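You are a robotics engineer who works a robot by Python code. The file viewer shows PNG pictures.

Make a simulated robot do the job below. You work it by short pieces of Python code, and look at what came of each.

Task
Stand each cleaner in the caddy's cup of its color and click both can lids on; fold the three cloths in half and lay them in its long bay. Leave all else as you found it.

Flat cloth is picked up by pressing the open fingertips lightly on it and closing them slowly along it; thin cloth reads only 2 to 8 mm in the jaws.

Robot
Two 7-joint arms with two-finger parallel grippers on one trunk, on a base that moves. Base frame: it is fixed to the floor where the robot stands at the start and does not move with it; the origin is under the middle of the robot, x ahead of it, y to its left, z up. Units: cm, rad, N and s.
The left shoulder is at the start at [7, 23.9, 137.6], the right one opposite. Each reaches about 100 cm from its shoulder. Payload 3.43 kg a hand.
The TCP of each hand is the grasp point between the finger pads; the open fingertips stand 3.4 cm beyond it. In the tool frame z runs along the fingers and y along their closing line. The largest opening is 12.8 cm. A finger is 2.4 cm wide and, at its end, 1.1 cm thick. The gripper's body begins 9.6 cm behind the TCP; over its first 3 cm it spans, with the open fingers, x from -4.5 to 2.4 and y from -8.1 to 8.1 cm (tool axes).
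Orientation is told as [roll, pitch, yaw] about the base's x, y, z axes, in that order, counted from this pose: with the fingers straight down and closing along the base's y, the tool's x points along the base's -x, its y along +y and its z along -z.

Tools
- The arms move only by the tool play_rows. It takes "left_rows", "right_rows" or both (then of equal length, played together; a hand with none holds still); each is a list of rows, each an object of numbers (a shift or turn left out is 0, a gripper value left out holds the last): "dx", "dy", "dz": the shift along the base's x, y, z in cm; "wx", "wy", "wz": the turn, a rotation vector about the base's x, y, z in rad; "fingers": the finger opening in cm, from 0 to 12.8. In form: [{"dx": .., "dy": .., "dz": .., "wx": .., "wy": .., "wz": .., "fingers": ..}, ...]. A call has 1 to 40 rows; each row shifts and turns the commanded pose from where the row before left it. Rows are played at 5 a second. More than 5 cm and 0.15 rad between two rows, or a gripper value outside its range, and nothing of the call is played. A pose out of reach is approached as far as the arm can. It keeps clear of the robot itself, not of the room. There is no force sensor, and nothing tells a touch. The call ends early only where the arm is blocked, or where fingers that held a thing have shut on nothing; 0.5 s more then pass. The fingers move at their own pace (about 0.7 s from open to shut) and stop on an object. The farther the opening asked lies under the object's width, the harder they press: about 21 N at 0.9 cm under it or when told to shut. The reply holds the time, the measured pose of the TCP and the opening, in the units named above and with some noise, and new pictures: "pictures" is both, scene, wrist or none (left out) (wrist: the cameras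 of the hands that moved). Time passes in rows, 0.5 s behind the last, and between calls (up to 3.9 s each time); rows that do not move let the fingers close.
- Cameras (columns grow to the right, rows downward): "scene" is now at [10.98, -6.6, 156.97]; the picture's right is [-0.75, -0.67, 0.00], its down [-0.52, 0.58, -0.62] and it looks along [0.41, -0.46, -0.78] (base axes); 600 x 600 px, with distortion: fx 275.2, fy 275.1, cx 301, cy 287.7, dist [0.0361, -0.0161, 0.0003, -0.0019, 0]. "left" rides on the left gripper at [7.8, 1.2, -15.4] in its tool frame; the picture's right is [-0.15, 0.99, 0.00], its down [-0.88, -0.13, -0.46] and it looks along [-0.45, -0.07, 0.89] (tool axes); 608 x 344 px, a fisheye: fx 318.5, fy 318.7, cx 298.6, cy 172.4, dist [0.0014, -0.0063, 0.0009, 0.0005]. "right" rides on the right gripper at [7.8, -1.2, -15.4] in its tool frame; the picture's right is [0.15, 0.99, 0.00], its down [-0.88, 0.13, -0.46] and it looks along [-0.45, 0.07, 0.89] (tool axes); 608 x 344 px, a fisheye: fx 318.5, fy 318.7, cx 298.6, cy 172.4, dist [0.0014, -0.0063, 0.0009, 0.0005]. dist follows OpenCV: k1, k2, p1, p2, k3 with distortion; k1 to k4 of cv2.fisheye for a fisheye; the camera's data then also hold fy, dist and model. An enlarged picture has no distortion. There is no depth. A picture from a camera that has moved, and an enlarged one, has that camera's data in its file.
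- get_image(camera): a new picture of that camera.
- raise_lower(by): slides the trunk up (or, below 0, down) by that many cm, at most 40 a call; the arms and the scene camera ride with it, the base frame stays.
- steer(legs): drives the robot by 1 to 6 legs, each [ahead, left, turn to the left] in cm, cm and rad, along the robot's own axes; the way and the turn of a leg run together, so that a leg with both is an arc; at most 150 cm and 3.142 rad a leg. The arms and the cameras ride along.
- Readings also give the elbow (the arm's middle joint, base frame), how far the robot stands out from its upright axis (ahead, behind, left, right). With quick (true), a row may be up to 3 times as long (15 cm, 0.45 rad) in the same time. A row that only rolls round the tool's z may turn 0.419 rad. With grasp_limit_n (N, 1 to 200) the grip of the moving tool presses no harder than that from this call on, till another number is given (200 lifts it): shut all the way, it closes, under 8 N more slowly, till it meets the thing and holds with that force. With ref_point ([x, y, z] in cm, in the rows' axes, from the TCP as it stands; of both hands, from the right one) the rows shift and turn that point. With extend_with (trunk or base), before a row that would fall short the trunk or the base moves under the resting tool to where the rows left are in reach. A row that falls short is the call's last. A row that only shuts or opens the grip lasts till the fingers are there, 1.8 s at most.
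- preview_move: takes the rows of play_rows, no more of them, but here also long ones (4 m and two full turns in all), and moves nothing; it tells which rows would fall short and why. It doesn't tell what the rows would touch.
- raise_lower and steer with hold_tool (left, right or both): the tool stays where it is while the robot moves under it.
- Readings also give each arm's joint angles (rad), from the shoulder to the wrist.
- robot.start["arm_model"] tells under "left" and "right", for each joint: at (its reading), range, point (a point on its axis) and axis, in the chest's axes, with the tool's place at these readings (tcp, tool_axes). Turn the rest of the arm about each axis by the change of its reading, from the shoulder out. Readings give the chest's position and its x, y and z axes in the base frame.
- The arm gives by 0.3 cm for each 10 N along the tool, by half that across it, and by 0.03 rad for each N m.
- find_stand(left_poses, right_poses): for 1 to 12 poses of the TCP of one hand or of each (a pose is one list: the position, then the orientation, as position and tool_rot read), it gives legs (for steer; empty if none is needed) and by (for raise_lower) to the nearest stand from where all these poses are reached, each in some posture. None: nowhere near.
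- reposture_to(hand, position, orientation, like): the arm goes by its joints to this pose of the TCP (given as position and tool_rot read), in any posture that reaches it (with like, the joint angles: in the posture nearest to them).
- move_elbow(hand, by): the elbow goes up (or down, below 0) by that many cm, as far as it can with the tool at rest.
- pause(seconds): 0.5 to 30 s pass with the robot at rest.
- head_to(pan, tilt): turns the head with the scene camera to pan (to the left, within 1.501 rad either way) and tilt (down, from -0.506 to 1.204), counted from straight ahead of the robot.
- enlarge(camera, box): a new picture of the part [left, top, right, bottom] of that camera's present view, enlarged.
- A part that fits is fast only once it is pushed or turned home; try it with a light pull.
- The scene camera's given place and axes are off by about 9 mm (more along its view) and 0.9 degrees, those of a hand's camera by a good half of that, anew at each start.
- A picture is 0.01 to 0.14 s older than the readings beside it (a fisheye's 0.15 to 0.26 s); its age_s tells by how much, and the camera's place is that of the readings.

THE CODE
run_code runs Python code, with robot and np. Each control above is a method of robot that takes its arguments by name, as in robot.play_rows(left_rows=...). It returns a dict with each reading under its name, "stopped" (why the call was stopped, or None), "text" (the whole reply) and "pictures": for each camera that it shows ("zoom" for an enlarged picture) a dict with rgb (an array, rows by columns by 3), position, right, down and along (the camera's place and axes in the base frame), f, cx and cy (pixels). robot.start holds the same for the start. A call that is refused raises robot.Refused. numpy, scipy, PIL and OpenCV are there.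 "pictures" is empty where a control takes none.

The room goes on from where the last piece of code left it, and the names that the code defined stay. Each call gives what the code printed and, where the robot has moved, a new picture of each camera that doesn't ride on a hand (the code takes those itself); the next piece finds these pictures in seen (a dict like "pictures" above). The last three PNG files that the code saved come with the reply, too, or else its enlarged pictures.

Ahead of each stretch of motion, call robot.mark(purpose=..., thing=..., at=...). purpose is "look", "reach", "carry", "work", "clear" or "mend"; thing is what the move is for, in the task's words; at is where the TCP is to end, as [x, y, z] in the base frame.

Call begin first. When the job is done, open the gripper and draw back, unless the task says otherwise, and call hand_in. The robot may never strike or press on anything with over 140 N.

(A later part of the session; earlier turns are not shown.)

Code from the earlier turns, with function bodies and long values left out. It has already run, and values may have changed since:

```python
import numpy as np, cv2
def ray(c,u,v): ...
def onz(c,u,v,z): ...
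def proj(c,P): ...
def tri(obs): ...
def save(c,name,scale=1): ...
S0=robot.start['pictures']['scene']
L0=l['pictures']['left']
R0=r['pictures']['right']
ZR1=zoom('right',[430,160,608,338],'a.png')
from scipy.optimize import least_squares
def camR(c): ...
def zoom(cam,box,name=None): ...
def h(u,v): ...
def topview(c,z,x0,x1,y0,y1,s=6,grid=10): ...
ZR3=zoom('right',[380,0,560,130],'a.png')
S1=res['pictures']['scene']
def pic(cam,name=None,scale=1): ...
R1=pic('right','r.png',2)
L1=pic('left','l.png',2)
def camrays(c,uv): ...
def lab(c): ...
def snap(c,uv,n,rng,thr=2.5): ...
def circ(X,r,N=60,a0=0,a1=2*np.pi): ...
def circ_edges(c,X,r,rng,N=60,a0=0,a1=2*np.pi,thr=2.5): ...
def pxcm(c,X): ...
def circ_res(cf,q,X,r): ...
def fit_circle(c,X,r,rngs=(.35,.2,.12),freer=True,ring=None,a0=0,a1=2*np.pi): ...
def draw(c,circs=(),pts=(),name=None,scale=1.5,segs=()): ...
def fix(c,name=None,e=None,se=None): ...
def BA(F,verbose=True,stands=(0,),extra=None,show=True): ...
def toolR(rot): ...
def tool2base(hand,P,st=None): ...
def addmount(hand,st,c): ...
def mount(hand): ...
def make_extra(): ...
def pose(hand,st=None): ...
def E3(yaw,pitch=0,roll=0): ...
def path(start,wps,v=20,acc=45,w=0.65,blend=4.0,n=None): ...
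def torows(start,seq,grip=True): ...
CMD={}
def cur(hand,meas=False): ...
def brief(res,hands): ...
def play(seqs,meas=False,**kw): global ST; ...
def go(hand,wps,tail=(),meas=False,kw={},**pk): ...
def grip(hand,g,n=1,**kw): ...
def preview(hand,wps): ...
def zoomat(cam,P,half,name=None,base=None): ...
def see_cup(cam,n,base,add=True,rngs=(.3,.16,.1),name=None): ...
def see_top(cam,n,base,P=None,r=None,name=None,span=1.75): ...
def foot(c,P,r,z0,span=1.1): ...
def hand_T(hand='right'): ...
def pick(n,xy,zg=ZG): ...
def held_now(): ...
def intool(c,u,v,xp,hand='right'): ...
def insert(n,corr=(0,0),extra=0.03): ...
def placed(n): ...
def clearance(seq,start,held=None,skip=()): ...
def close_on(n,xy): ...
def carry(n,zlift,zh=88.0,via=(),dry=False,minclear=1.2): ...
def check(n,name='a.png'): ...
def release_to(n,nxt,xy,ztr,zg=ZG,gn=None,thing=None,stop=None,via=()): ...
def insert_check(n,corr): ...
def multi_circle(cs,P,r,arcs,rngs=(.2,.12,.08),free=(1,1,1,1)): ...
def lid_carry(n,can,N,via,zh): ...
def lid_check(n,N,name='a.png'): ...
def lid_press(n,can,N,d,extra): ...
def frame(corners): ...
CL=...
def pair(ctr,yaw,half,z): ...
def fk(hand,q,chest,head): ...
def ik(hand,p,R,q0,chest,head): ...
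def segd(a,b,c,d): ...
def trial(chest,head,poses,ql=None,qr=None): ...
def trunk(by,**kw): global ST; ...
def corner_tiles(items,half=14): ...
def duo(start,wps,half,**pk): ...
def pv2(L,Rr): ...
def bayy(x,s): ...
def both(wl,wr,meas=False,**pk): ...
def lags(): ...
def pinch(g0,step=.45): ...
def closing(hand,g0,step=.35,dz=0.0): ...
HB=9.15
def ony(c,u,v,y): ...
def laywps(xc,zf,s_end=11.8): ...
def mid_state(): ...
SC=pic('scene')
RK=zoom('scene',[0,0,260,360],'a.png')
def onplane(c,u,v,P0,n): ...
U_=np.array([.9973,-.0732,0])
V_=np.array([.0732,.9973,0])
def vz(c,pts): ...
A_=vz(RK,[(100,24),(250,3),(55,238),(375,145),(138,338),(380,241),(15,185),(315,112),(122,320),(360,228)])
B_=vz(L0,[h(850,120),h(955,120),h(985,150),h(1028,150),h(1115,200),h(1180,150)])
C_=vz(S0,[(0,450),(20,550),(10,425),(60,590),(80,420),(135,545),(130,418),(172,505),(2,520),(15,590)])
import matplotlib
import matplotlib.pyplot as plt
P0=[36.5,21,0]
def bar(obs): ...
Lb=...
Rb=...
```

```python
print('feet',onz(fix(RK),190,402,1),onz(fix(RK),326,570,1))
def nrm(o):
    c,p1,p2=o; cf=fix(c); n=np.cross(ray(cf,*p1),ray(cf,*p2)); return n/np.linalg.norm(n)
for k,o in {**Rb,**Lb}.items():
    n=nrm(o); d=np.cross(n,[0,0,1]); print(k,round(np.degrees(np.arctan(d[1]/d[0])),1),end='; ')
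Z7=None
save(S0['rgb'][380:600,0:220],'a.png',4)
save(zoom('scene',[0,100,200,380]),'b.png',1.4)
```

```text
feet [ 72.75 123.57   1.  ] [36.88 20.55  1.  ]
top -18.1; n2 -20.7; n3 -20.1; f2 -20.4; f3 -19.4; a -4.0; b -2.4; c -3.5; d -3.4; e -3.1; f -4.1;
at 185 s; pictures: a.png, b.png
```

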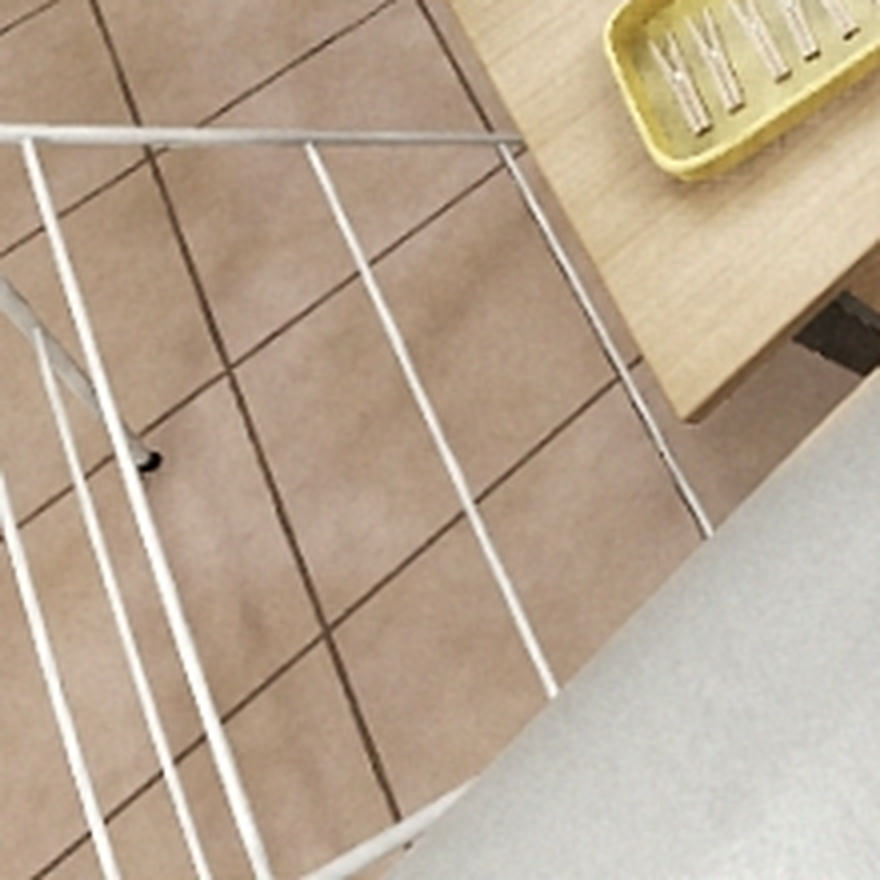

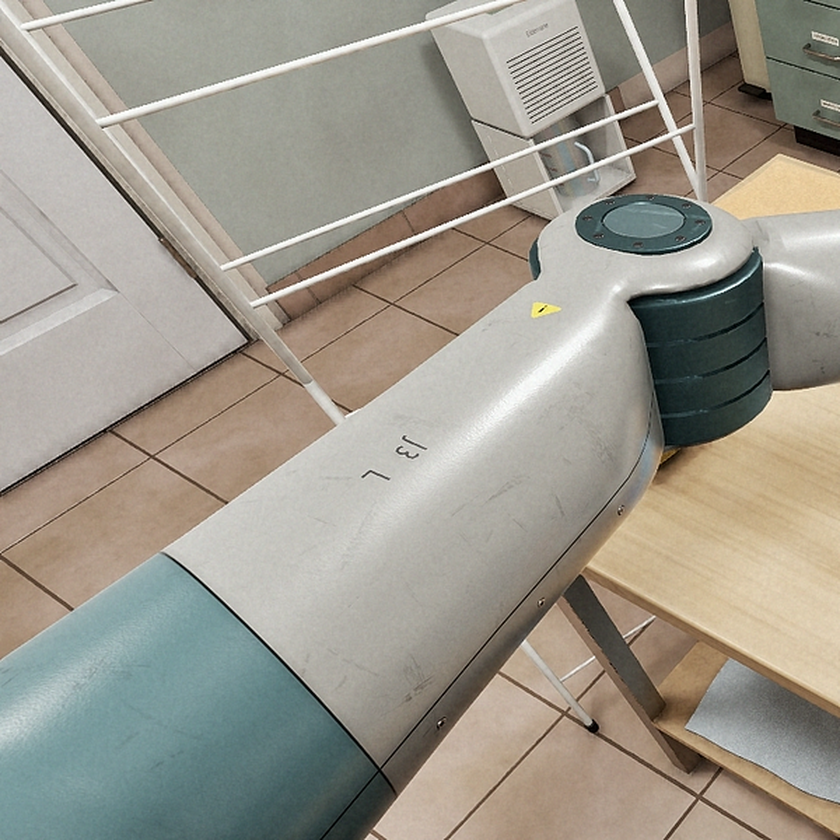

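```python
print('S0 foot',onz(fix(S0),37.5,495.5,1),'L0 foot',onz(fix(L0),*h(930,265),1))
print('L1',[onz(fix(L1),*h(*uv),1) for uv in [(1125,400)]])
def view(c,yaw,pitch,f=420,W=640,H=640):
    cf=fix(c); al=np.array([np.cos(yaw)*np.cos(pitch),np.sin(yaw)*np.cos(pitch),np.sin(pitch)]); rt=np.array([np.sin(yaw),-np.cos(yaw),0]); dn=np.cross(al,rt)
    u,v=np.meshgrid(np.arange(W)-W/2,np.arange(H)-H/2); D=al+u[...,None]/f*rt+v[...,None]/f*dn
    D=D.reshape(-1,3); uv=proj(cf,cf['position']+D).astype(np.float32); bad=(D@cf['along'])/np.linalg.norm(D,axis=1)<.42; uv[bad]=-1
    uv=uv.reshape(H,W,2); return cv2.remap(c['rgb'],uv[...,0],uv[...,1],cv2.INTER_CUBIC)
save(np.hstack([view(R0,1.15,-.45),view(R1,1.25,-.45),view(L1,1.2,-.5)]),'a.png')
save(np.hstack([view(SC,1.1,-.45),view(S1,1.0,-.7)]),'b.png')
```

```text
S0 foot [98.88 64.02  1.  ] L0 foot [99.18 64.08  1.  ]
L1 [array([ 50.87, 127.05,   1.  ])]
at 185 s; pictures: a.png, b.png
```

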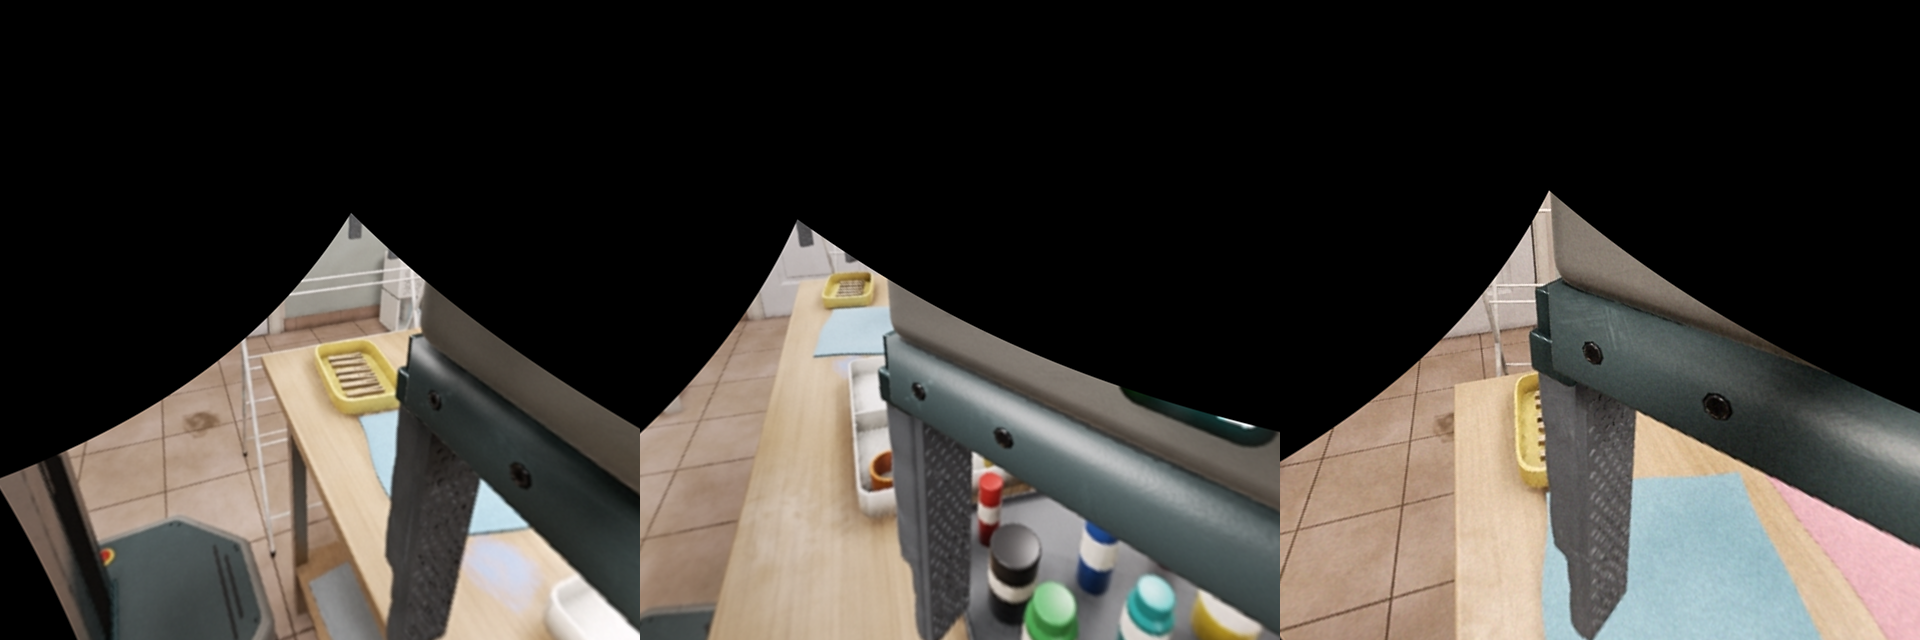

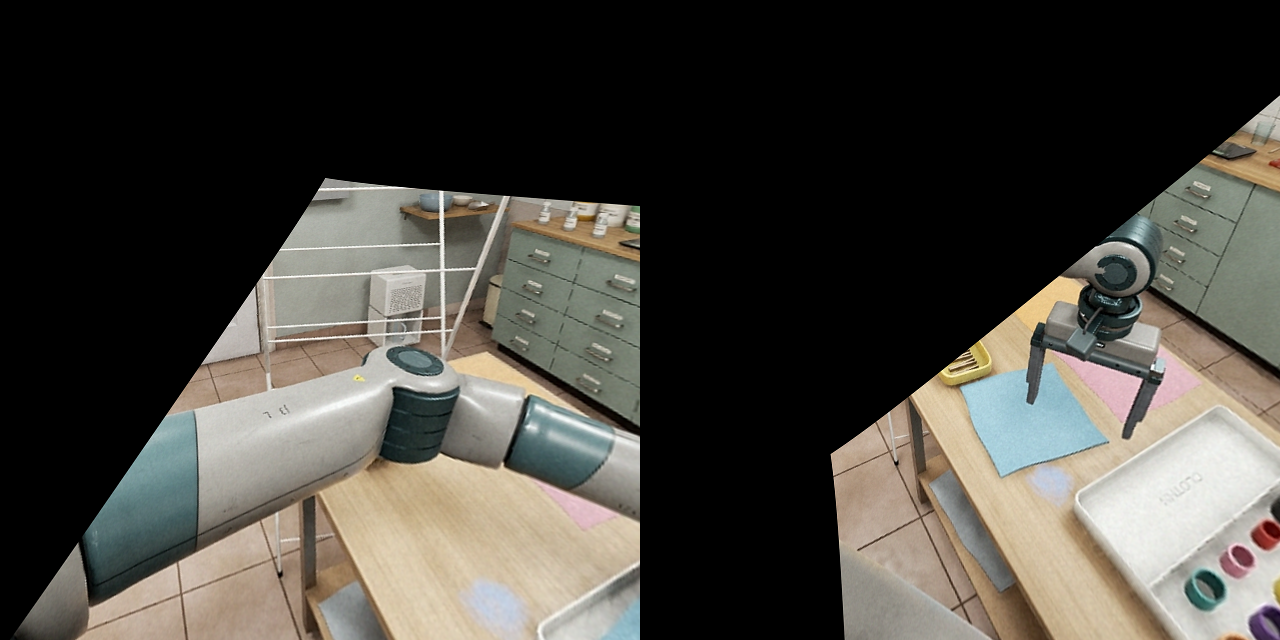

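```python
Zb={'u1':(ZR1,(285,456),(588,222)),'u2':(ZR1,(328,465),(607,262)),'low':(ZR1,(213,104),(238,70)),'u3':(ZR1,(505,593),(580,560))}
for k,o in Zb.items():
    n=nrm(o); d=np.cross(n,[0,0,1]); print(k,round(np.degrees(np.arctan(d[1]/d[0])),1))
for zk in ('u1','u2'):
    for k in Lb: print(zk,k,np.round(bar([Zb[zk],Lb[k]]),0).tolist())
Sb={'s1':(S0,(7,416),(66,598)),'s2':(S0,(77,416),(138,553)),'s3':(S0,(125,416),(178,514)),'s4':(S0,(10,464),(52,598)),'s5':(S0,(0,498),(28,598))}
for sk in Sb:
    print(sk,{k:np.round(bar([Sb[sk],Lb[k]]),0)[:,1:].tolist() for k in Lb})
print(RK['f'],RK['cx'],RK['cy'],RK['rgb'].shape,RK['along'],RK['right'],SC['along'])
print(proj(fix(SC),[[39.8,67.8,1],[99,64,1],[38,44,66],[36.5,21,1]]))
```

```text
u1 -4.3
u2 -3.7
low -5.4
u3 -4.9
u1 a [[40.0, 9.0, 95.0], [80.0, 7.0, 95.0]]
u1 b [[40.0, 17.0, 92.0], [80.0, 16.0, 91.0]]
u1 c [[40.0, 20.0, 90.0], [80.0, 18.0, 90.0]]
u1 d [[40.0, 26.0, 88.0], [80.0, 24.0, 88.0]]
u1 e [[40.0, 41.0, 82.0], [80.0, 39.0, 81.0]]
u1 f [[40.0, 59.0, 74.0], [80.0, 56.0, 74.0]]
u2 a [[40.0, 8.0, 98.0], [80.0, 5.0, 98.0]]
u2 b [[40.0, 15.0, 95.0], [80.0, 13.0, 95.0]]
u2 c [[40.0, 18.0, 94.0], [80.0, 15.0, 94.0]]
u2 d [[40.0, 22.0, 93.0], [80.0, 20.0, 93.0]]
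u2 e [[40.0, 35.0, 88.0], [80.0, 33.0, 88.0]]
u2 f [[40.0, 49.0, 82.0], [80.0, 46.0, 82.0]]
s1 {'a': [[-47.0, 236.0], [-49.0, 234.0]], 'b': [[67.0, 7.0], [57.0, 21.0]], 'c': [[42.0, 58.0], [37.0, 61.0]], 'd': [[29.0, 84.0], [25.0, 86.0]], 'e': [[19.0, 103.0], [15.0, 105.0]], 'f': [[16.0, 110.0], [13.0, 110.0]]}
s2 {'a': [[33.0, 35.0], [29.0, 39.0]], 'b': [[11.0, 102.0], [6.0, 108.0]], 'c': [[9.0, 108.0], [5.0, 109.0]], 'd': [[8.0, 112.0], [4.0, 113.0]], 'e': [[6.0, 117.0], [3.0, 118.0]], 'f': [[5.0, 119.0], [2.0, 119.0]]}
s3 {'a': [[2.0, 113.0], [-1.0, 114.0]], 'b': [[1.0, 119.0], [-3.0, 122.0]], 'c': [[1.0, 120.0], [-3.0, 121.0]], 'd': [[0.0, 121.0], [-3.0, 122.0]], 'e': [[0.0, 122.0], [-3.0, 123.0]], 'f': [[-0.0, 123.0], [-3.0, 123.0]]}
s4 {'a': [[-41.0, 221.0], [-43.0, 219.0]], 'b': [[100.0, -48.0], [87.0, -29.0]], 'c': [[54.0, 39.0], [49.0, 43.0]], 'd': [[35.0, 76.0], [31.0, 78.0]], 'e': [[22.0, 100.0], [18.0, 102.0]], 'f': [[18.0, 108.0], [15.0, 108.0]]}
s5 {'a': [[-33.0, 201.0], [-35.0, 198.0]], 'b': [[365.0, -495.0], [316.0, -416.0]], 'c': [[93.0, -20.0], [84.0, -10.0]], 'd': [[49.0, 57.0], [43.0, 62.0]], 'e': [[28.0, 95.0], [23.0, 97.0]], 'f': [[22.0, 105.0], [18.0, 106.0]]}
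459.6 537.8 479.6 (600, 600, 3) [ 0.52  0.25 -0.82] [ 0.43 -0.9  -0.  ] [ 0.52  0.25 -0.82]
[[111.44 306.26]
 [183.32 243.9 ]
 [ 62.   241.82]
 [171.65 342.62]]
at 185 s; pictures: none, as the robot has not moved
```

```python
save(L1['rgb'][150:344,480:608],'a.png',5)
save(np.hstack([view(R0,1.2,-.35,f=900),view(L1,1.3,-.45,f=1100),view(R1,1.45,-.3,f=1500)]),'b.png')
save(np.hstack([view(S1,1.25,-.95,f=900),view(SC,1.25,-.95,f=900)]),'c.png')
print([ (k,type(v)) for k,v in seen.items()])
```

```text
[('scene', <class 'dict'>)]
at 185 s; pictures: a.png, b.png, c.png
```

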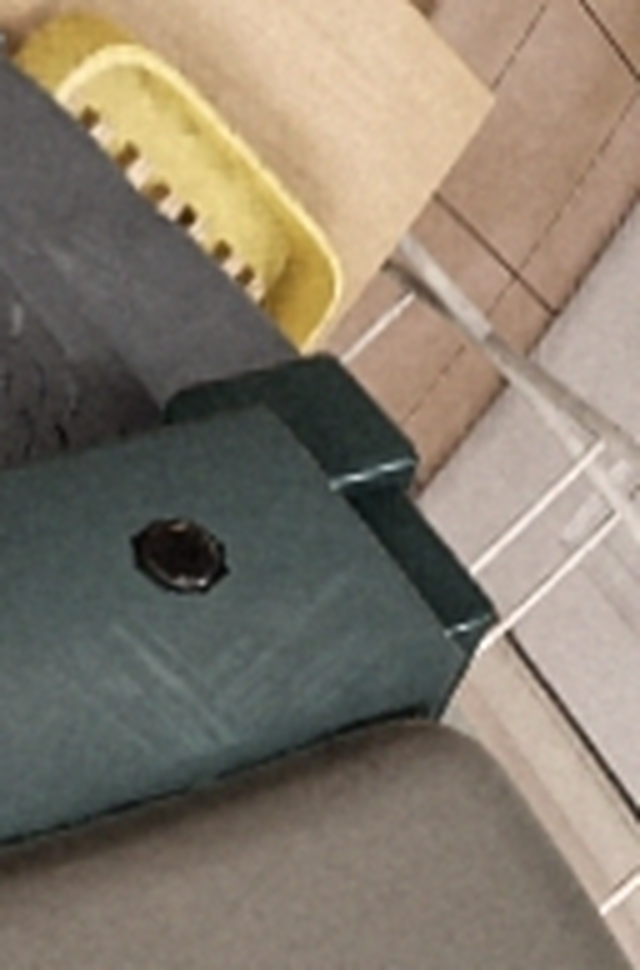

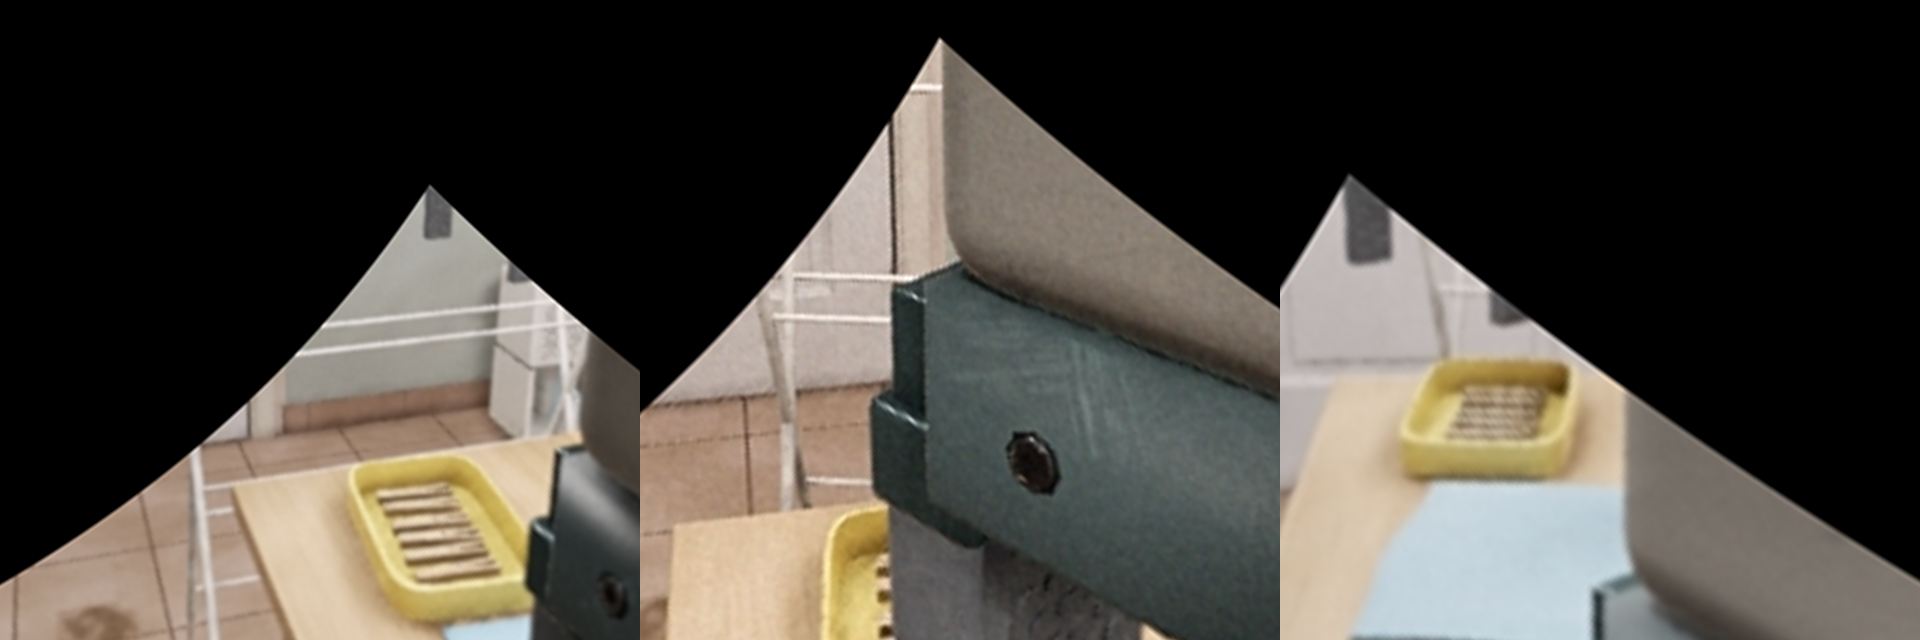

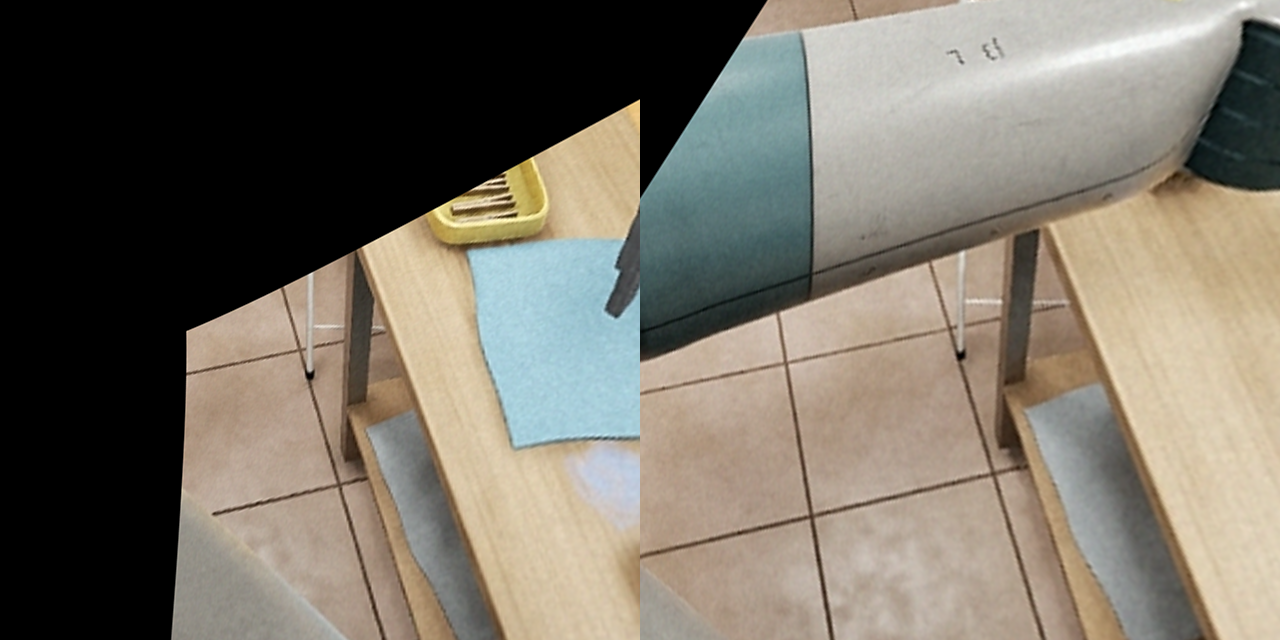

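```python
m=mid_state()
robot.mark(purpose='clear',thing='blue cloth',at=[float(cur('right')[0][0]),float(cur('right')[0][1]),103.0])
HH=HB+.1
L,Rr=duo((m[0],m[1],3.2),[dict(p=m[0]+[0,0,5],v=7,b=2),dict(p=m[0]+[0,3,14.5],v=14,g=8.2)],HH,acc=30)
op=lambda k:[(cur(k)[0]+[0,0,.1*i],cur(k)[1],g) for i,g in ((1,1.8),(2,3.2),(3,3.2))]
play({'left':op('left')+L,'right':op('right')+Rr})
SC=pic('scene'); c1=zoomat('scene',[62,-62,86],70,base=SC,name='a.png')
BL=pic('left');BR=pic('right')
save(np.vstack([BL['rgb'],BR['rgb']]),'b.png',1.6)
```

```text
left [ 52.76 -62.95 102.86] [0.0, -0.007, -0.045] gap 8.25 | cmd [ 52.76 -62.93 103.  ] | elbow [30.6, -36.9, 125.2] q [1.61, -0.17, -1.52, 1.35, -1.55, 1.61, -2.2]
right [ 71.25 -63.89 103.08] [-0.002, 0.002, -0.045] gap 8.25 | cmd [ 71.24 -63.79 103.  ] | elbow [56.8, -93.8, 119.4] q [1.42, 0.69, -1.21, 1.42, 1.41, -1.82, 1.28]
t 187.6 chest [-3.54, -73.45, 123.42] stopped None
at 188 s; pictures: scene, a.png, b.png
```

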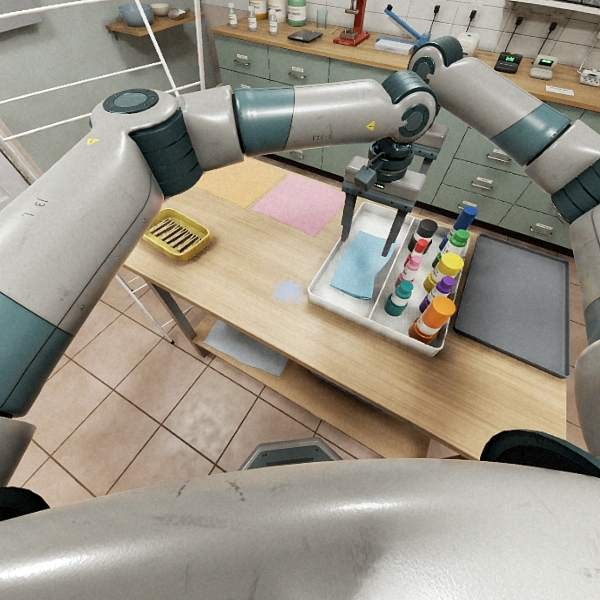

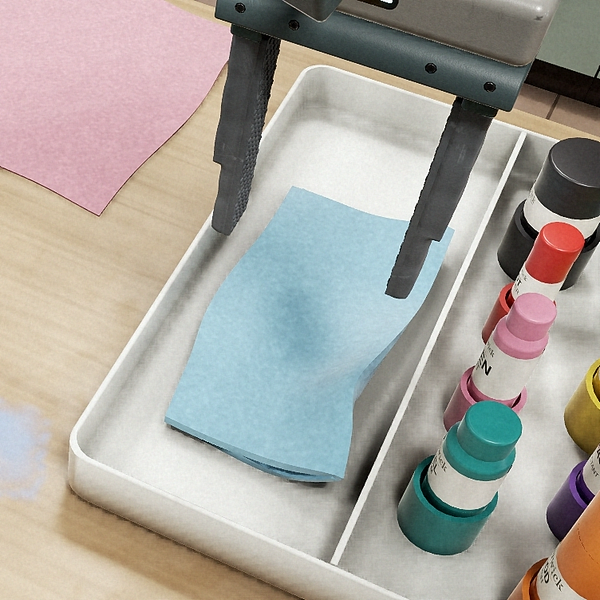

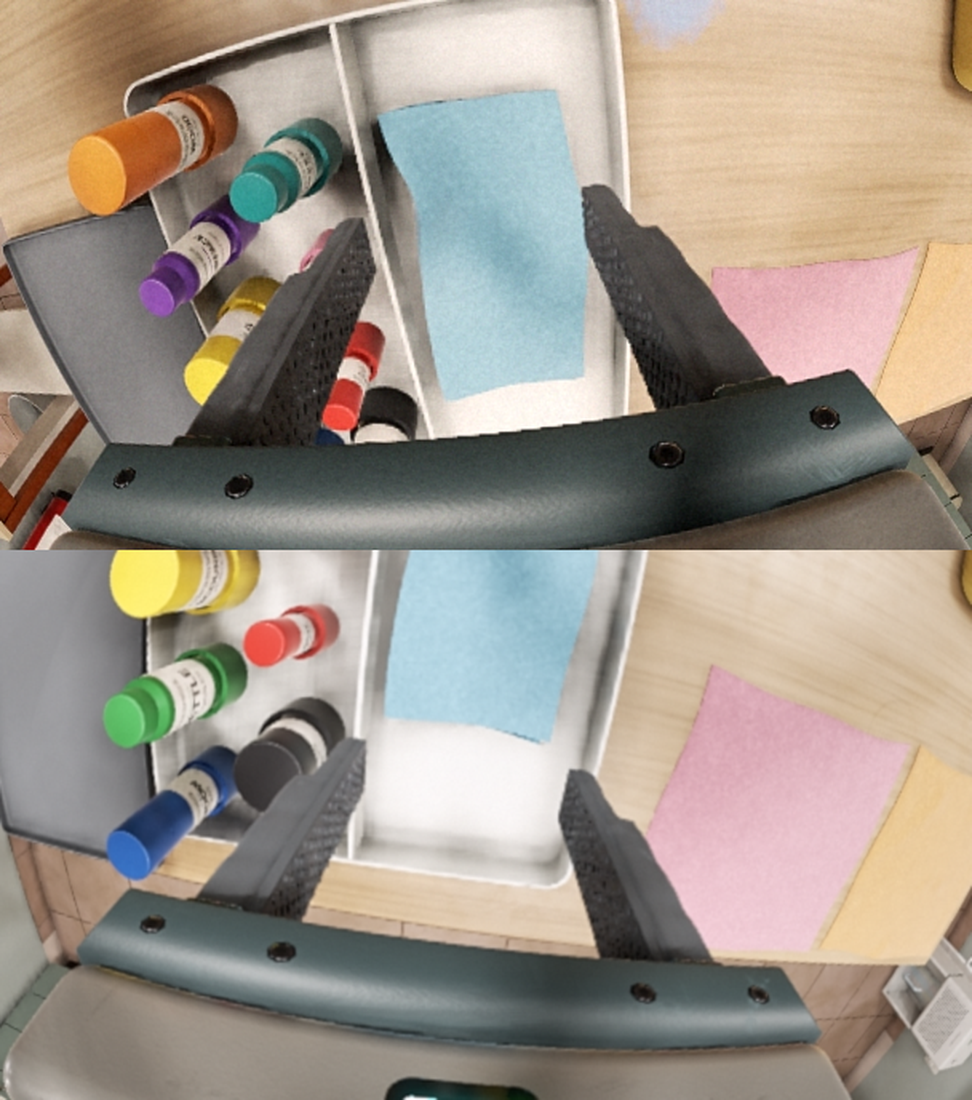

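```python
save(topview(BL,84.7,40,90,-80,-48,s=14,grid=5),'c.png')
robot.mark(purpose='look',thing='drying rack',at=[*map(float,cur('left')[0])])
ST=robot.head_to(pan=.4,tilt=.35)
SR=pic('scene'); RK2=zoom('scene',[130,100,450,420],'a.png')
```

```text
at 189 s; pictures: scene, c.png, a.png
```

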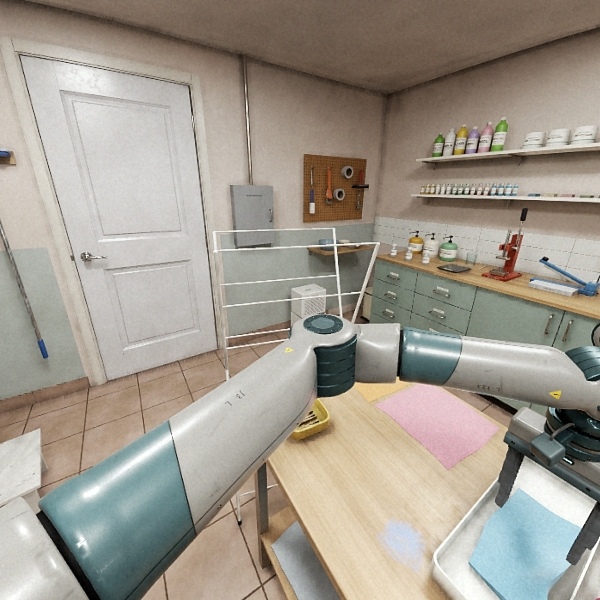

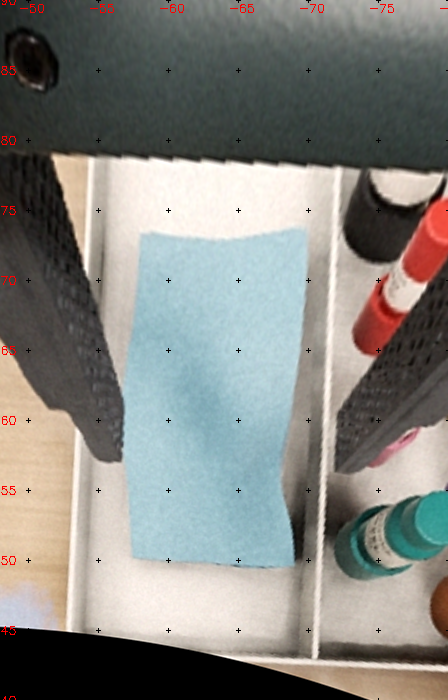

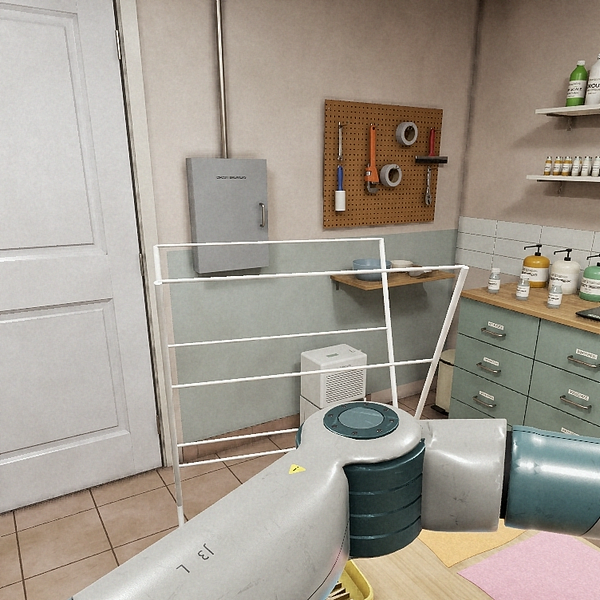

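```python
def rackpt(geo,pose_,wing,t,end):
    # wing -1: top leans to the table; t: height; end -1 near the robot, +1 far
    w1,w2,a_,zc=geo[:4]; w=w1 if wing<0 else w2
    v=wing*a_*(t-zc)/zc; c,s=np.cos(pose_[2]),np.sin(pose_[2])
    return np.array([pose_[0]+c*end*w-s*v,pose_[1]+s*end*w+c*v,t])
# heights: 4 top,5 bar2,6 bar3 (table wing); 7,8,9 the same of the other wing
O1=[(RK2,158,283,-1,4,-1),(RK2,466,268,-1,4,1),(RK2,156,247,1,7,-1),(RK2,382,239,1,7,1),(RK2,173,386,-1,5,-1),(RK2,433,360,-1,5,1),(RK2,170,345,1,8,-1),(RK2,386,328,1,8,1),
(RK,55,238,-1,5,-1),(RK,375,145,-1,5,1),(RK,138,338,-1,6,-1),(RK,380,241,-1,6,1),(RK,15,185,1,8,-1),(RK,315,112,1,8,1),(RK,122,320,1,9,-1),(RK,360,228,1,9,1),(RK,326,570,1,None,-1),
(L1,480+600/5,150+445/5,-1,6,-1),(L1,480+617/5,150+515/5,1,9,-1)]
O0=[(ZR3,232,480,1,None,-1),(ZR3,428,525,-1,None,-1),(ZR1,97,11,1,None,-1),(ZR1,243,47,-1,None,-1),(S0,37.5,495.5,-1,None,1),(L0,*h(930,265),-1,None,1),(ZR1,588,222,-1,6,-1),(ZR1,285,456,-1,6,1),(ZR1,328,465,1,9,1)]
def rres(x):
    geo=x[:10]; r=[]
    for O,ps in ((O0,x[10:13]),(O1,x[13:16])):
        for c,u,v,wing,k,end in O:
            r+=list((proj(fix(c),rackpt(geo,ps,wing,1. if k is None else geo[k],end))[0]-[u,v])*400/c['f'])
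    return np.array(r)
s=least_squares(rres,[29,30,23.5,65,128,105,85,128,105,85,68,42,-.07,72,33,-.35],loss='soft_l1')
GEO=s.x[:10]; PS0=s.x[10:13]; PS1=s.x[13:16]; print(GEO,PS0.round(3).tolist(),PS1.round(3).tolist(),np.linalg.norm(PS1[:2]-PS0[:2])); print(s.fun.reshape(-1,2).round(1).tolist())
def racksegs(ps,n=25):
    S=[]
    for wing,ks in ((-1,(4,5,6)),(1,(7,8,9))):
        for end in (-1,1): S.append(np.linspace(rackpt(GEO,ps,wing,0,end),rackpt(GEO,ps,wing,GEO[ks[0]],end),n))
        for k in ks: S.append(np.linspace(rackpt(GEO,ps,wing,GEO[k],-1),rackpt(GEO,ps,wing,GEO[k],1),n))
    return S
for nm,ps in (('start',PS0),('now',PS1)):
    print(nm,'top of table wing',rackpt(GEO,ps,-1,GEO[4],-1),rackpt(GEO,ps,-1,GEO[4],1),'feet',[rackpt(GEO,ps,w_,0,e_)[:2] for w_ in (1,-1) for e_ in (-1,1)])
def vis(c,S):
    cf=fix(c); out=[]
    for P in S:
        d=P-cf['position']; m=(d@cf['along'])/np.linalg.norm(d,axis=1)>.5
        if m.sum()>1: out.append(P[m])
    return out
save(np.hstack([draw(RK2,segs=racksegs(PS1),scale=1)[:600],draw(ZR1,segs=vis(ZR1,racksegs(PS0)),scale=1)[:600]]),'a.png')
draw(L0,segs=vis(L0,racksegs(PS0)),scale=2,name='b.png');None
```

```text
[ 29.04  29.32  24.06  68.5  128.69 105.52  82.12 128.64 105.38  82.14] [67.739, 42.531, -0.069] [72.726, 32.906, -0.354] 10.840197859250779
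[[0.4, 0.6], [-0.2, 1.6], [-1.8, 1.2], [-0.8, 0.5], [0.1, 1.9], [0.4, -2.2], [1.4, -1.9], [-1.1, 1.7], [-0.5, -0.2], [3.5, -0.6], [-3.4, 0.2], [1.9, -0.6], [-1.0, 0.7], [-0.7, 1.2], [-0.7, 1.1], [-2.0, 1.3], [1.3, 0.9], [-0.3, -0.1], [0.2, -1.0], [0.8, 0.3], [1.5, 0.3], [-0.9, 0.1], [-0.6, -0.1], [-0.2, -1.7], [2.1, -0.5], [-0.4, -0.6], [-0.5, -0.6], [-0.5, 0.1]]
start top of table wing [ 37.31  23.45 128.69] [ 95.25  19.43 128.69] feet [array([36.82, 20.56]), array([95.33, 16.51]), array([40.43, 68.54]), array([98.37, 64.53])]
now top of table wing [ 38.15  23.14 128.69] [ 92.64   3.01 128.69] feet [array([36.88, 20.5 ]), array([91.89,  0.18]), array([53.82, 65.54]), array([108.31,  45.41])]
at 189 s; pictures: a.png, b.png
```

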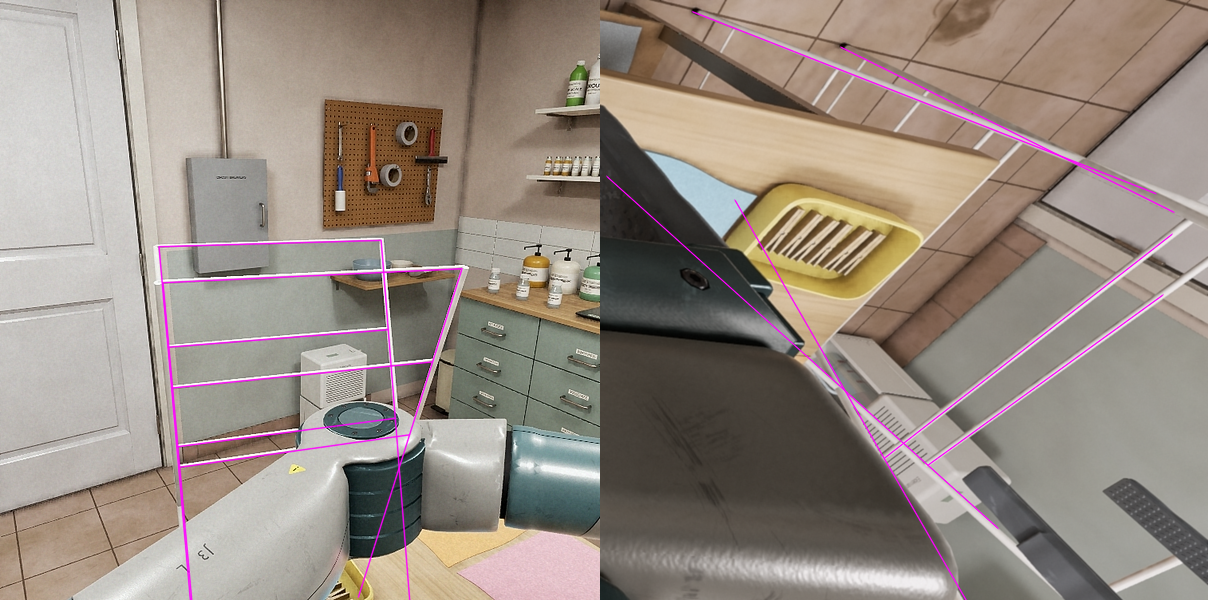

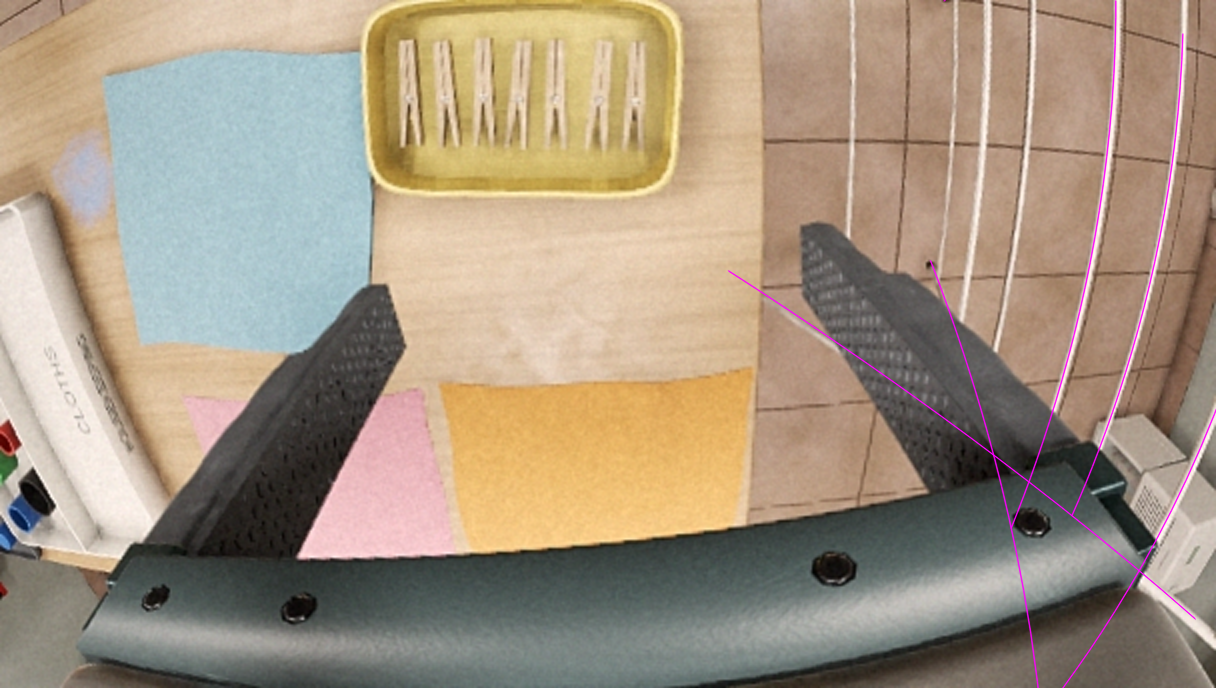

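```python
print(ST['robot x, y, heading'],ST['chest position'],ST['chest axes'])
def base_now():
    ax=np.array(ST['chest axes'][0]); return np.array([*ST['robot x, y, heading'][:2],np.arctan2(ax[1],ax[0])])
def leg_to(T,B0=None):
    B0=base_now() if B0 is None else B0; th=T[2]-B0[2]; ch=np.array(T[:2])-B0[:2]
    k=np.sin(th/2)/(th/2) if abs(th)>1e-6 else 1; a_=-(B0[2]+th/2); c,s=np.cos(a_),np.sin(a_)
    d=np.array([c*ch[0]-s*ch[1],s*ch[0]+c*ch[1]])/k
    return [float(d[0]),float(d[1]),float(th)]
def arc(leg,B0=None,n=20):
    B=np.array(base_now() if B0 is None else B0,float); out=[B.copy()]
    for i in range(n):
        a_=B[2]+leg[2]/n/2; c,s=np.cos(a_),np.sin(a_); B=B+[(c*leg[0]-s*leg[1])/n,(s*leg[0]+c*leg[1])/n,leg[2]/n]; out.append(B.copy())
    return np.array(out)
def tab_u(p): return (np.array(p)[...,:2]-[33.8,7.8])@U_[:2]
RACK=PS1.copy()
def arm_rack(P,ps=None):
    Q=np.vstack(racksegs(RACK if ps is None else ps,40)); best=99
    for a_,b_,r in ((P[1],P[3],7),(P[3],P[5],6.5),(P[5],P[5]+(P[7]-P[5])*.55,9.5)):
        A=np.linspace(a_,b_,15); best=min(best,np.linalg.norm(A[:,None]-Q[None],axis=2).min()-r-.8)
    return round(float(best),1)
def drive_check(leg):
    A=arc(leg); ch0=np.array(ST['chest position']); w=[]
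    for B in A:
        ch=np.r_[B[:2],ch0[2]]; w.append([arm_rack(fk(k,ST[k+'_joint angles'],ch,B[2])[0]) for k in('left','right')])
    print('end',A[-1],'base to shelf',round(4.3-tab_u(A).max(),1),'arms to rack',np.min(w,0))
TP=[1.6,-28.5,-.08]; leg=leg_to(TP); print(leg); drive_check(leg); print(tab_u(arc(leg)).round(1))
cP,ywP,_,_=CL['pink']; ywP-=np.pi/2; HP=9.3
a,b=pair(cP,ywP,HP,86.4); print(a,b)
ql,qr=trial([1.9,-28.5,123.5],-.08,[(*pair(np.array([68,-48]),-1.1,HP,103),E3(-1.1)),(a+[0,0,8],b+[0,0,8],E3(ywP)),(a,b,E3(ywP))])
print(arm_rack(fk('left',ql,np.array([1.9,-28.5,123.5]),-.08)[0]))
```

```text
[-4.22, -73.63, 0.545] [-3.54, -73.44, 123.43] [[0.8577, 0.5141, -0.0048], [-0.5141, 0.8577, 0.0019], [0.0051, 0.0008, 1.0]]
[16.213216229219903, 43.305166634608774, -0.6199735923629767]
end [  1.6  -28.5   -0.08] base to shelf 33.8 arms to rack [27.1 60.3]
[-32.  -32.5 -33.  -33.4 -33.7 -34.  -34.2 -34.3 -34.4 -34.3 -34.3 -34.1
 -33.9 -33.6 -33.2 -32.7 -32.2 -31.6 -31.  -30.2 -29.5]
[ 80.77 -25.54  86.4 ] [ 79.13 -44.06  86.4 ]
L [ 1.6   0.09 -1.53  1.36 -1.55  1.62 -2.89] e0.00 [ 53.  -8. 125.] R [ 1.43  0.5  -1.21  1.27  1.36 -1.81  1.74] e0.00 [ 44. -73. 119.] fore-wrist 18.6 18.6
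L [ 1.97  0.12 -2.55  1.62 -1.7   0.58 -2.98] e15.59 [ 51.  -5. 138.] R [ 1.38  0.13 -1.25  0.79  1.23 -1.64  2.19] e0.00 [ 49. -59. 117.] fore-wrist 24.6 24.8
L [ 1.82  0.12 -2.55  1.53 -1.77  0.57 -2.98] e14.54 [ 53.  -5. 132.] R [ 1.29  0.1  -1.28  0.69  1.2  -1.52  2.14] e0.00 [ 48. -57. 113.] fore-wrist 24.0 24.4
13.8
at 189 s; pictures: none, as the robot has not moved
```

```python
def drive(legs,**kw):
    global ST
    ST=robot.steer(legs=legs,**kw)
    for k in ('left','right'): CMD[k]=(*pose(k),CMD[k][2])
    brief(ST,['left','right']); print(ST['robot x, y, heading'],base_now(),'u',tab_u(base_now()))
robot.mark(purpose='reach',thing='pink cloth',at=[*map(float,b)])
ST=robot.head_to(pan=0.0,tilt=.8)
drive([leg])
SC=pic('scene'); CP=zoomat('scene',[80,-22,83],105,base=SC,name='a.png')
save(topview(CP,83.0,60,100,-55,10,s=14,grid=5),'b.png')
```

```text
left [ 54.27 -52.68 102.87] [0.002, -0.005, -0.658] gap 8.25 | cmd [ 54.27 -52.68 102.87] | elbow [51.1, -18.7, 125.2] q [1.61, -0.17, -1.53, 1.35, -1.55, 1.61, -2.21]
right [ 68.83 -64.05 103.03] [-0.002, 0.002, -0.658] gap 8.25 | cmd [ 68.83 -64.05 103.03] | elbow [39.8, -80.3, 119.4] q [1.42, 0.69, -1.21, 1.42, 1.41, -1.82, 1.28]
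t 193.5 chest [2.16, -28.89, 123.43] stopped None
[1.69, -28.28, -0.072] [  1.69 -28.28  -0.07] u -29.382247
at 193 s; pictures: scene, a.png, b.png
```

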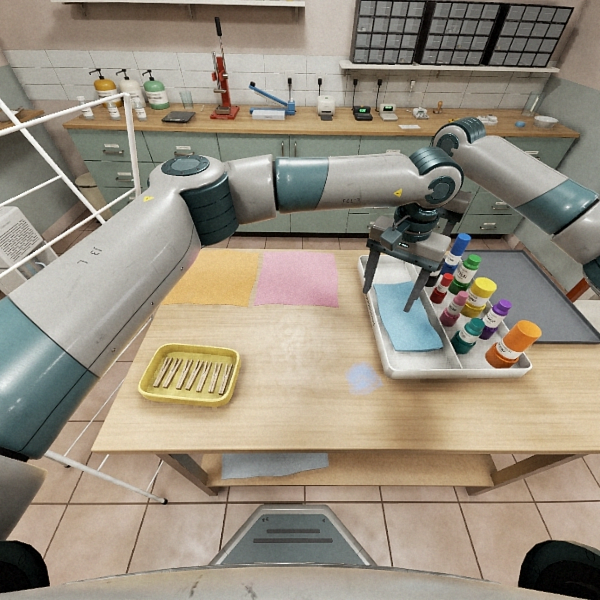

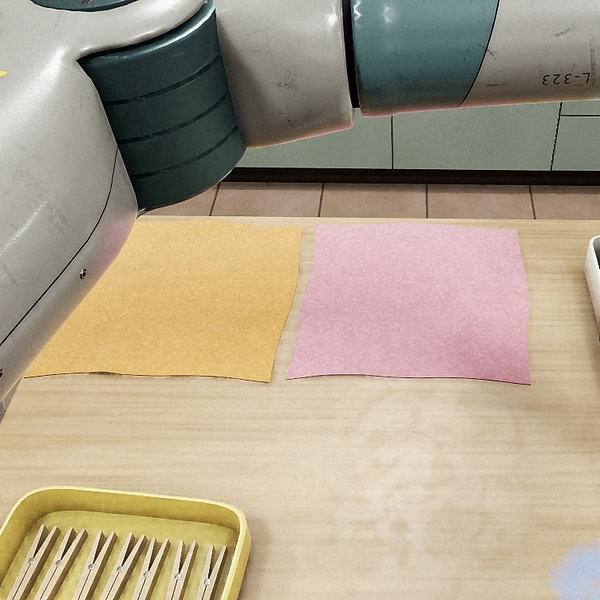

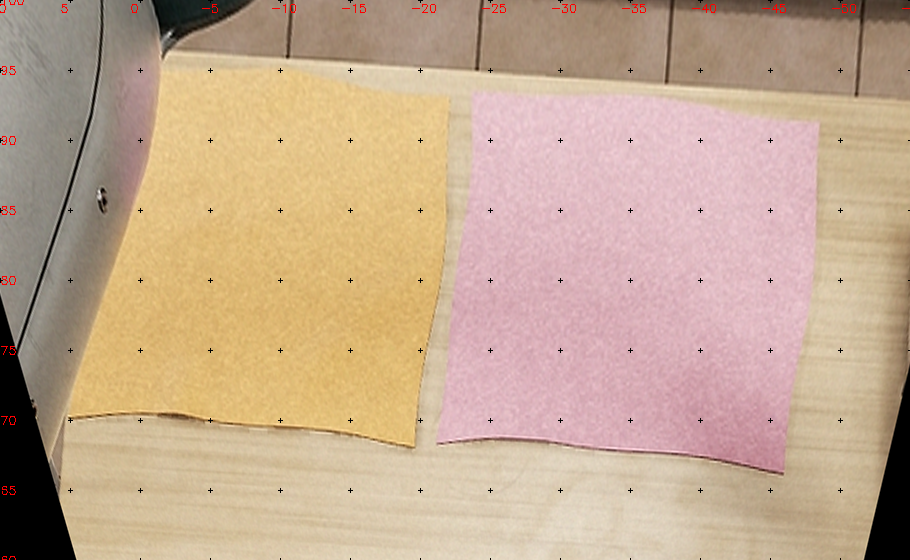

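```python
HANDPTS=np.array([[x,y,z] for x in(-2.6,1,4.6) for y in np.linspace(-9,9,7) for z in(10,13,16)]+[[x,y,z] for x in(-10.3,-8,-6) for y in(-3.3,0,3.3) for z in(14,18)]+[[5.8*np.cos(t),5.8*np.sin(t),z] for t in np.arange(0,6.28,.6) for z in(18,23)])
def handgap(L,Rr):
    return round(min(np.linalg.norm((a_[0]+a_[1].apply(HANDPTS))[:,None]-(b_[0]+b_[1].apply(HANDPTS))[None],axis=2).min() for a_,b_ in zip(L,Rr)),1)
def sm(t,t0=0,t1=1):
    x=np.clip((t-t0)/(t1-t0),0,1); return x*x*(3-2*x)
def tz(t,t0=0,t1=1,e=.2):
    x=np.clip((t-t0)/(t1-t0),0,1); v=1/(1-e)
    return np.where(x<e,v*x*x/(2*e),np.where(x>1-e,1-v*(1-x)**2/(2*e),v*(x-e/2)))
def yaw_of(R): return R.as_euler('xyz')[2]
cP=np.array([80.05,-35.05]); ywP=-.092-np.pi/2; HP=9.0; hyP=ywP+np.pi
a,b=pair(cP,ywP,HP,86.4); print(a,b)
pl0,Rl0,_=cur('left'); pr0,Rr0,_=cur('right'); y0=yaw_of(Rl0)
n=22; sl=[];sr=[]
for i in range(1,n+1):
    t=i/n; R=E3(y0+(hyP-y0)*tz(t,0,.92,.12))
    z=103+(89-103)*sm(t,.3,1)
    pl_=np.r_[pl0[:2]+(a[:2]-pl0[:2])*sm(t,0,.85)+np.array([-1.5,3.0])*np.sin(np.pi*t)**2,z]
    pr_=np.r_[pr0[:2]+(b[:2]-pr0[:2])*sm(t,.12,.97),z]
    sl.append((pl_,R,8.2)); sr.append((pr_,R,8.2))
print('gap',handgap(sl,sr),[round(float(np.linalg.norm(p[0]-q[0])),1) for p,q in zip(sl,sr)],max(abs(r['wz']) for r in torows(cur('left'),sl)))
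print([q[0].round(0).tolist() for q in sr][8:], clearance(sr,cur('right')))
print(pv2(sl+[(a,sl[-1][1],8.2)],sr+[(b,sr[-1][1],8.2)]))
```

```text
[ 80.88 -26.09  86.4 ] [ 79.22 -44.01  86.4 ]
gap 1.6 [18.5, 18.6, 18.9, 19.3, 19.8, 20.4, 21.0, 21.6, 22.2, 22.7, 23.0, 23.2, 23.2, 23.1, 22.7, 22.1, 21.4, 20.5, 19.4, 18.5, 18.1, 18.0] 0.11996925118997605
[[72.0, -59.0, 102.0], [72.0, -57.0, 101.0], [73.0, -56.0, 100.0], [74.0, -54.0, 99.0], [75.0, -52.0, 98.0], [76.0, -51.0, 96.0], [76.0, -49.0, 95.0], [77.0, -48.0, 94.0], [78.0, -47.0, 92.0], [78.0, -46.0, 91.0], [79.0, -45.0, 90.0], [79.0, -44.0, 90.0], [79.0, -44.0, 89.0], [79.0, -44.0, 89.0]] [(8.13, 'red'), (9.3, 'pink'), (9.39, 'black'), (12.43, 'green')]
every row is in reach
at 193 s; pictures: scene
```

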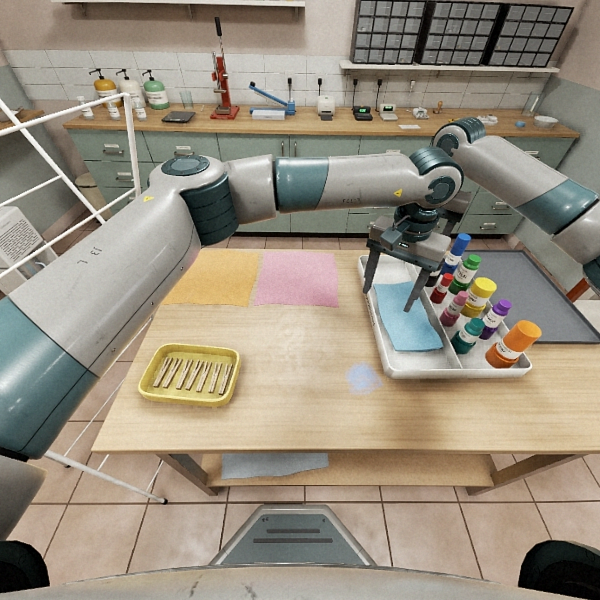

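```python
sl=[(p+np.array([-1.0,1.5,0])*np.sin(np.pi*(i+1)/n)**2,R,g) for i,(p,R,g) in enumerate(sl)]
print(handgap(sl,sr))
for z in (88.0,87.3,86.8,86.5,86.35):
    sl.append((np.r_[a[:2],z],sl[-1][1],8.2)); sr.append((np.r_[b[:2],z],sr[-1][1],8.2))
play({'left':sl,'right':sr}); lags()
SC=pic('scene'); c1=zoomat('scene',[*cP,85],55,base=SC,name='a.png')
save(np.vstack([pic('left')['rgb'],pic('right')['rgb']]),'b.png',1.5)
```

```text
1.9
left [ 80.92 -26.02  86.52] [0.0, 0.002, 1.478] gap 8.25 | cmd [ 80.88 -26.09  86.35] | elbow [52.6, -7.5, 116.0] q [1.4, 0.1, -1.59, 0.7, -1.66, 1.41, -0.98]
right [ 79.29 -43.97  86.55] [0.002, -0.002, 1.48] gap 8.25 | cmd [ 79.22 -44.01  86.35] | elbow [48.3, -58.3, 113.8] q [1.33, 0.13, -1.38, 0.74, 1.3, -1.5, -0.95]
t 199.2 chest [2.14, -28.73, 123.43] stopped None
lag {'left': [0.04, 0.07, 0.17], 'right': [0.07, 0.04, 0.2]}
at 199 s; pictures: scene, a.png, b.png
```

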